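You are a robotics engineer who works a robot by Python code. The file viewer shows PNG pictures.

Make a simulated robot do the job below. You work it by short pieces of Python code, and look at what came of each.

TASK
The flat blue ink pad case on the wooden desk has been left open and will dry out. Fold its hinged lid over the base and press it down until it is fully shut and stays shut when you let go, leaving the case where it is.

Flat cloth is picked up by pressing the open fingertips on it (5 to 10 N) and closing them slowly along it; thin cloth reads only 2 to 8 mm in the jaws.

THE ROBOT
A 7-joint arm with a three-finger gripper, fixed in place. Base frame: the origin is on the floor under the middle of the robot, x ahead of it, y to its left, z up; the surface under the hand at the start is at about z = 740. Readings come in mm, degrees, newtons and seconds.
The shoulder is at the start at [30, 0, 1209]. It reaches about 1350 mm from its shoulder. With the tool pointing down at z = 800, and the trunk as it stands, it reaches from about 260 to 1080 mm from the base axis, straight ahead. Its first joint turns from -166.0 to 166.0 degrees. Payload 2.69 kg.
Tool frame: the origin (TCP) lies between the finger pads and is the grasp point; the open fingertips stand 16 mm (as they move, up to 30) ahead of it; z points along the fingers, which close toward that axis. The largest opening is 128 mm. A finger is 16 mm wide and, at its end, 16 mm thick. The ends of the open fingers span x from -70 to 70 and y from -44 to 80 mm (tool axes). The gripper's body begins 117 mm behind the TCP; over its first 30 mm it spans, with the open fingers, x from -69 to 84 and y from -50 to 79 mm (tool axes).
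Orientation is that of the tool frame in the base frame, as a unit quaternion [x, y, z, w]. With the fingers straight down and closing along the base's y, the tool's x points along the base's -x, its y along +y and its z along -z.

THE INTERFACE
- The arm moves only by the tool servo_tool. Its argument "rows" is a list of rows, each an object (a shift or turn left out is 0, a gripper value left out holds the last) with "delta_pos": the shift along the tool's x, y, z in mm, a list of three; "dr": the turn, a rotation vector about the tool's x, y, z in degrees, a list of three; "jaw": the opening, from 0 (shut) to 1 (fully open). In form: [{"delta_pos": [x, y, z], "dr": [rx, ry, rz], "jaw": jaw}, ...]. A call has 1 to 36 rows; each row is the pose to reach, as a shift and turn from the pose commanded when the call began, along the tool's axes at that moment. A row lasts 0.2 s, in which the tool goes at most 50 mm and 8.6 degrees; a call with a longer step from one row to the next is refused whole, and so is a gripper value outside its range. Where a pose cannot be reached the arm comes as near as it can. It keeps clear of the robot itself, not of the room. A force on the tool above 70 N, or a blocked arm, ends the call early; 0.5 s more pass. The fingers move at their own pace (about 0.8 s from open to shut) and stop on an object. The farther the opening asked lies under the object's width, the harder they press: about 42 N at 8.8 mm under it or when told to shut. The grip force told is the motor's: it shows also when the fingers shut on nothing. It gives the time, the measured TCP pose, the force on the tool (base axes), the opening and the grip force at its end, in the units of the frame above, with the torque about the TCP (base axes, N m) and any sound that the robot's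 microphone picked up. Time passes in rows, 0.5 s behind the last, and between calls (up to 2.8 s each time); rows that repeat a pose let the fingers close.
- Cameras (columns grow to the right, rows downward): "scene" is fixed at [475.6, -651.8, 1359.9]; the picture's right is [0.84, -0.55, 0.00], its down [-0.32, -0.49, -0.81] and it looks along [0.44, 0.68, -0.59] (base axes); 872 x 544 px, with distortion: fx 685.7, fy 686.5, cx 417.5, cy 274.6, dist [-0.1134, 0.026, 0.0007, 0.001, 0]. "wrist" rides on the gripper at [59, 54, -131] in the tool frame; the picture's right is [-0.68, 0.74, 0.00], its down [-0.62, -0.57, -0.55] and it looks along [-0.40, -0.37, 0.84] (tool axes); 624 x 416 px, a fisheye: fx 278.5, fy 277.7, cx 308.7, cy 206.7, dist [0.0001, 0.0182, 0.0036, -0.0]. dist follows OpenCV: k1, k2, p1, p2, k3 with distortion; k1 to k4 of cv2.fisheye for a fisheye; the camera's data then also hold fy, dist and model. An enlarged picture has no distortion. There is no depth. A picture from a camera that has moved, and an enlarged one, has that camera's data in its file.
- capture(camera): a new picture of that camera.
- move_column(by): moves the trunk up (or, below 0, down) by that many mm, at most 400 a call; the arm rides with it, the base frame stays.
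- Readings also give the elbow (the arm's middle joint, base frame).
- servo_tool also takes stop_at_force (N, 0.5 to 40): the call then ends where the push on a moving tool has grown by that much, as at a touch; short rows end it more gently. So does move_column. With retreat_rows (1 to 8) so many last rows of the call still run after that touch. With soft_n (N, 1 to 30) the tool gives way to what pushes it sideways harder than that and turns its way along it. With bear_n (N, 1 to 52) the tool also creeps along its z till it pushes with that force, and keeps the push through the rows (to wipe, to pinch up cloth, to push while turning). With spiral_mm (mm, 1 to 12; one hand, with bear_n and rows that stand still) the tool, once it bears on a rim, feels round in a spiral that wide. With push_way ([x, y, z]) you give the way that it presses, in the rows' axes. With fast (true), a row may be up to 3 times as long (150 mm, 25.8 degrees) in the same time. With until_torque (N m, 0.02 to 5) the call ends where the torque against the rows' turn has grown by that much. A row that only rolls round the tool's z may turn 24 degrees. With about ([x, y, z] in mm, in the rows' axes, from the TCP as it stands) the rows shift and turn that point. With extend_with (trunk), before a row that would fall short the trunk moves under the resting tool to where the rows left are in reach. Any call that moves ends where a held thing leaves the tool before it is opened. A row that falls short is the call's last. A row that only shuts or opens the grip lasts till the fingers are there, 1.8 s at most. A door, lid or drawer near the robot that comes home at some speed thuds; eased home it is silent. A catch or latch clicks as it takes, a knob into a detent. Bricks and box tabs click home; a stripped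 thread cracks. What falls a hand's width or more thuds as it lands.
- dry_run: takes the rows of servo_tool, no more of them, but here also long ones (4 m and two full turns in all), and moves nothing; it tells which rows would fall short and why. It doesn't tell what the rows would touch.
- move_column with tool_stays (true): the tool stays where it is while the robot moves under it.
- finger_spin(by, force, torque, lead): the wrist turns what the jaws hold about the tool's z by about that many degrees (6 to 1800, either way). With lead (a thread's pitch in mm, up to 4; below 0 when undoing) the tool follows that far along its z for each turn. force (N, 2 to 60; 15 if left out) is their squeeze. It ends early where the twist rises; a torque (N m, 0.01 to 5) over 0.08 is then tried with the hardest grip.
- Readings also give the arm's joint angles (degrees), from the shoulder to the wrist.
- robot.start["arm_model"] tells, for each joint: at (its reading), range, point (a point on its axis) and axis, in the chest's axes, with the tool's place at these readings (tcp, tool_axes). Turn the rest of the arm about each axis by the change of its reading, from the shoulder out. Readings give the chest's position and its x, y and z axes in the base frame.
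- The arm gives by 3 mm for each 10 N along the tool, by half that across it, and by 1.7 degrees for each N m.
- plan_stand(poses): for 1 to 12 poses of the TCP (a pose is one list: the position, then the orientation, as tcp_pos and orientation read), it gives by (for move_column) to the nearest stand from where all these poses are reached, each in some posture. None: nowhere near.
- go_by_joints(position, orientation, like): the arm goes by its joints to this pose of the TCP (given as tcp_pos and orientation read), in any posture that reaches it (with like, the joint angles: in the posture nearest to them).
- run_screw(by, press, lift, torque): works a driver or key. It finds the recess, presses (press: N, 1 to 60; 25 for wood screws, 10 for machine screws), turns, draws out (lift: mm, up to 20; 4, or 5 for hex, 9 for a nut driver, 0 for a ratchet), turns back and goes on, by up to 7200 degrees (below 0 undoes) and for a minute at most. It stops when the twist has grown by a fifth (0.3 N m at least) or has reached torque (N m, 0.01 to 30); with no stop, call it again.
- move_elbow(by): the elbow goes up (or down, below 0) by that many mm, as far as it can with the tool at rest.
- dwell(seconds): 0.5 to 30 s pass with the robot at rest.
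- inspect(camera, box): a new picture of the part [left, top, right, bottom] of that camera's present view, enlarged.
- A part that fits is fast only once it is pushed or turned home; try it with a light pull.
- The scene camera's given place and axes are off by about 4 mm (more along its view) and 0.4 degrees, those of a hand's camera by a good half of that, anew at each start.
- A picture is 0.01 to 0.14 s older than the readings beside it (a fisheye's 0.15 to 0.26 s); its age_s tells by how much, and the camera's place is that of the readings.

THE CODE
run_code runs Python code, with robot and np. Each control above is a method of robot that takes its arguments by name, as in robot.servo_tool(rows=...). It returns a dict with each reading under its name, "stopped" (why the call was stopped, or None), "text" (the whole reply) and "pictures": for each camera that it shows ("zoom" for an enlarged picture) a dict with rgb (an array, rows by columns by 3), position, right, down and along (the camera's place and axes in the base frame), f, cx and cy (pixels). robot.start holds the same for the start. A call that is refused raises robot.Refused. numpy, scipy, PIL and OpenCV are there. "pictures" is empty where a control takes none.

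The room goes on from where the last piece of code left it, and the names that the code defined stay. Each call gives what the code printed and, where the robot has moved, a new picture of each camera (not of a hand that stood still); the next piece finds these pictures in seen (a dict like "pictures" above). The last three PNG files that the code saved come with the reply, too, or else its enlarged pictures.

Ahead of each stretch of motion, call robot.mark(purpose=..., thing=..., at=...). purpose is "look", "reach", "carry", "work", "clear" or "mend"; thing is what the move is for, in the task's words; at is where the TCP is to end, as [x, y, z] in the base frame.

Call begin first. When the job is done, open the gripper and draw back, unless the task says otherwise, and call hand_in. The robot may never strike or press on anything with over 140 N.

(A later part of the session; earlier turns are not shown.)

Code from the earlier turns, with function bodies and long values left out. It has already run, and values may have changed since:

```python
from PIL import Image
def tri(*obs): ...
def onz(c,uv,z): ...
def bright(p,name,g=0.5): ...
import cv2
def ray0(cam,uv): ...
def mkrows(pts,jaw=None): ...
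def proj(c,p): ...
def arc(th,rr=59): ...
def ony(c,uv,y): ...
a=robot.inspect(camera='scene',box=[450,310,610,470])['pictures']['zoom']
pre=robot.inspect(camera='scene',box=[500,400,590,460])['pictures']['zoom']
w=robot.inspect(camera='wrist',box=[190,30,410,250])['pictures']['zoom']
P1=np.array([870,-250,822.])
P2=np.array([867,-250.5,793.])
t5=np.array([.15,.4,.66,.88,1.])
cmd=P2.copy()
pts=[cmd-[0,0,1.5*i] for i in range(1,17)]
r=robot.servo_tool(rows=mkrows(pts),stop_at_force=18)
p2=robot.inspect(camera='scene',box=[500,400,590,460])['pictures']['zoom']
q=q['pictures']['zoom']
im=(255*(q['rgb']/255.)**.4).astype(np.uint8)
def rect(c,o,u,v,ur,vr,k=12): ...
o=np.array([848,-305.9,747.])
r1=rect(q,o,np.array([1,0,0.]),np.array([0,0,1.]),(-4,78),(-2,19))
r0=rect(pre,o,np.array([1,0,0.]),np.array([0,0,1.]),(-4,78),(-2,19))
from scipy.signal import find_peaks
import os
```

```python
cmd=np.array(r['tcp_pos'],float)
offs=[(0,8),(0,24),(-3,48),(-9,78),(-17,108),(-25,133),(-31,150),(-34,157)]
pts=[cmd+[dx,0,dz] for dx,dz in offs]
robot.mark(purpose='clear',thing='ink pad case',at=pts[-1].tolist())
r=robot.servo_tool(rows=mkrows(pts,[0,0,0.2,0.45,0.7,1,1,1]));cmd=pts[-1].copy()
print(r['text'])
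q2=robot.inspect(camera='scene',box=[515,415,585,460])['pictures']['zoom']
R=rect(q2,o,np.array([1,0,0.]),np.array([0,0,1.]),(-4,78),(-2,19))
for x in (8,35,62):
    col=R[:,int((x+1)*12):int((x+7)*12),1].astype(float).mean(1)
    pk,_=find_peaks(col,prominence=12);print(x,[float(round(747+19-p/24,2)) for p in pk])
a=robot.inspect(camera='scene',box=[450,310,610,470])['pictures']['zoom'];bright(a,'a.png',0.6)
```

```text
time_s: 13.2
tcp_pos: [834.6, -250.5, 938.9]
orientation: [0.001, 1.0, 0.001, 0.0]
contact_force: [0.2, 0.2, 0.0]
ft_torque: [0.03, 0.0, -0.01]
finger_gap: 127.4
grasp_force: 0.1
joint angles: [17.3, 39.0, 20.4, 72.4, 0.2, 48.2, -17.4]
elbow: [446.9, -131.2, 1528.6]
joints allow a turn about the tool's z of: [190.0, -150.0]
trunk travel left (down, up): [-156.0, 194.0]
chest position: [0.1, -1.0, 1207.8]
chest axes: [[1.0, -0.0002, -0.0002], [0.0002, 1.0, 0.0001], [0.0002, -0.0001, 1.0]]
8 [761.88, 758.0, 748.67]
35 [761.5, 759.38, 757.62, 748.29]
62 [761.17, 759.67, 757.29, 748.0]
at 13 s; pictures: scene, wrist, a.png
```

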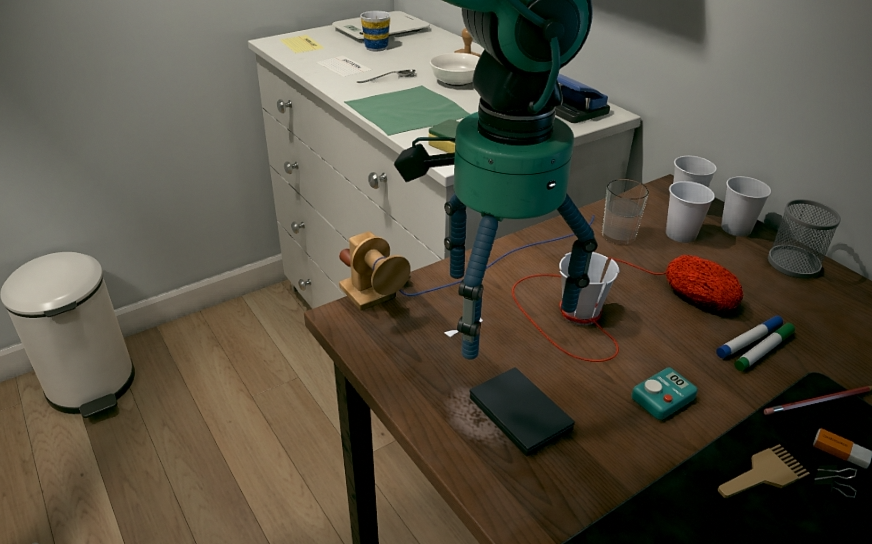

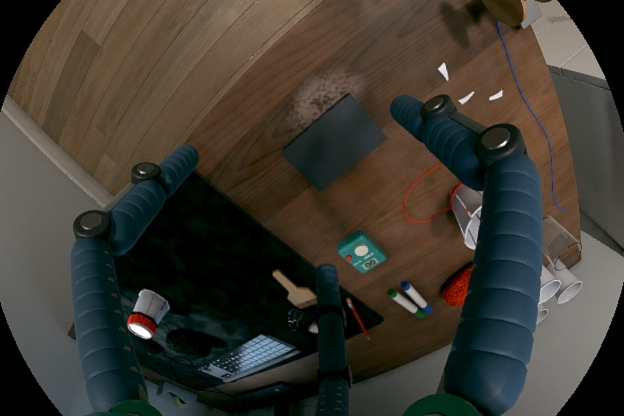

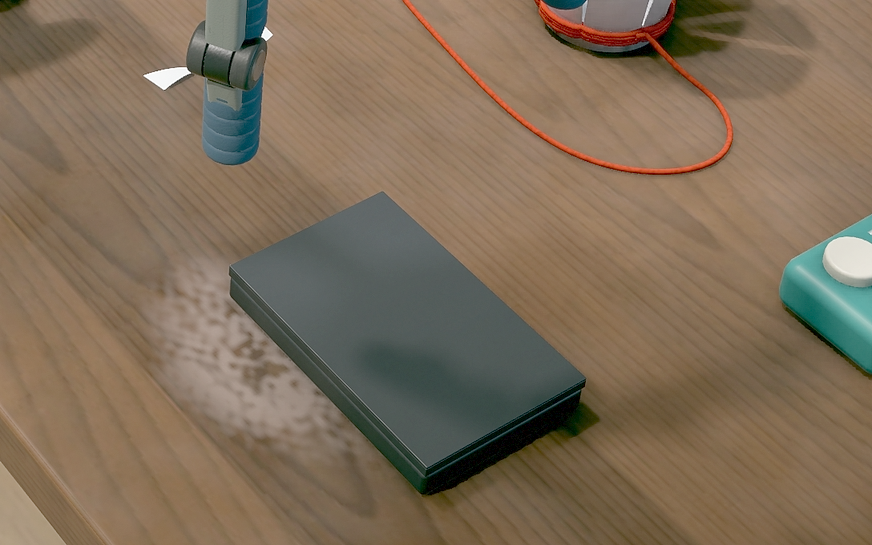

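Request:
hand_in()

```text
Handed in.
```

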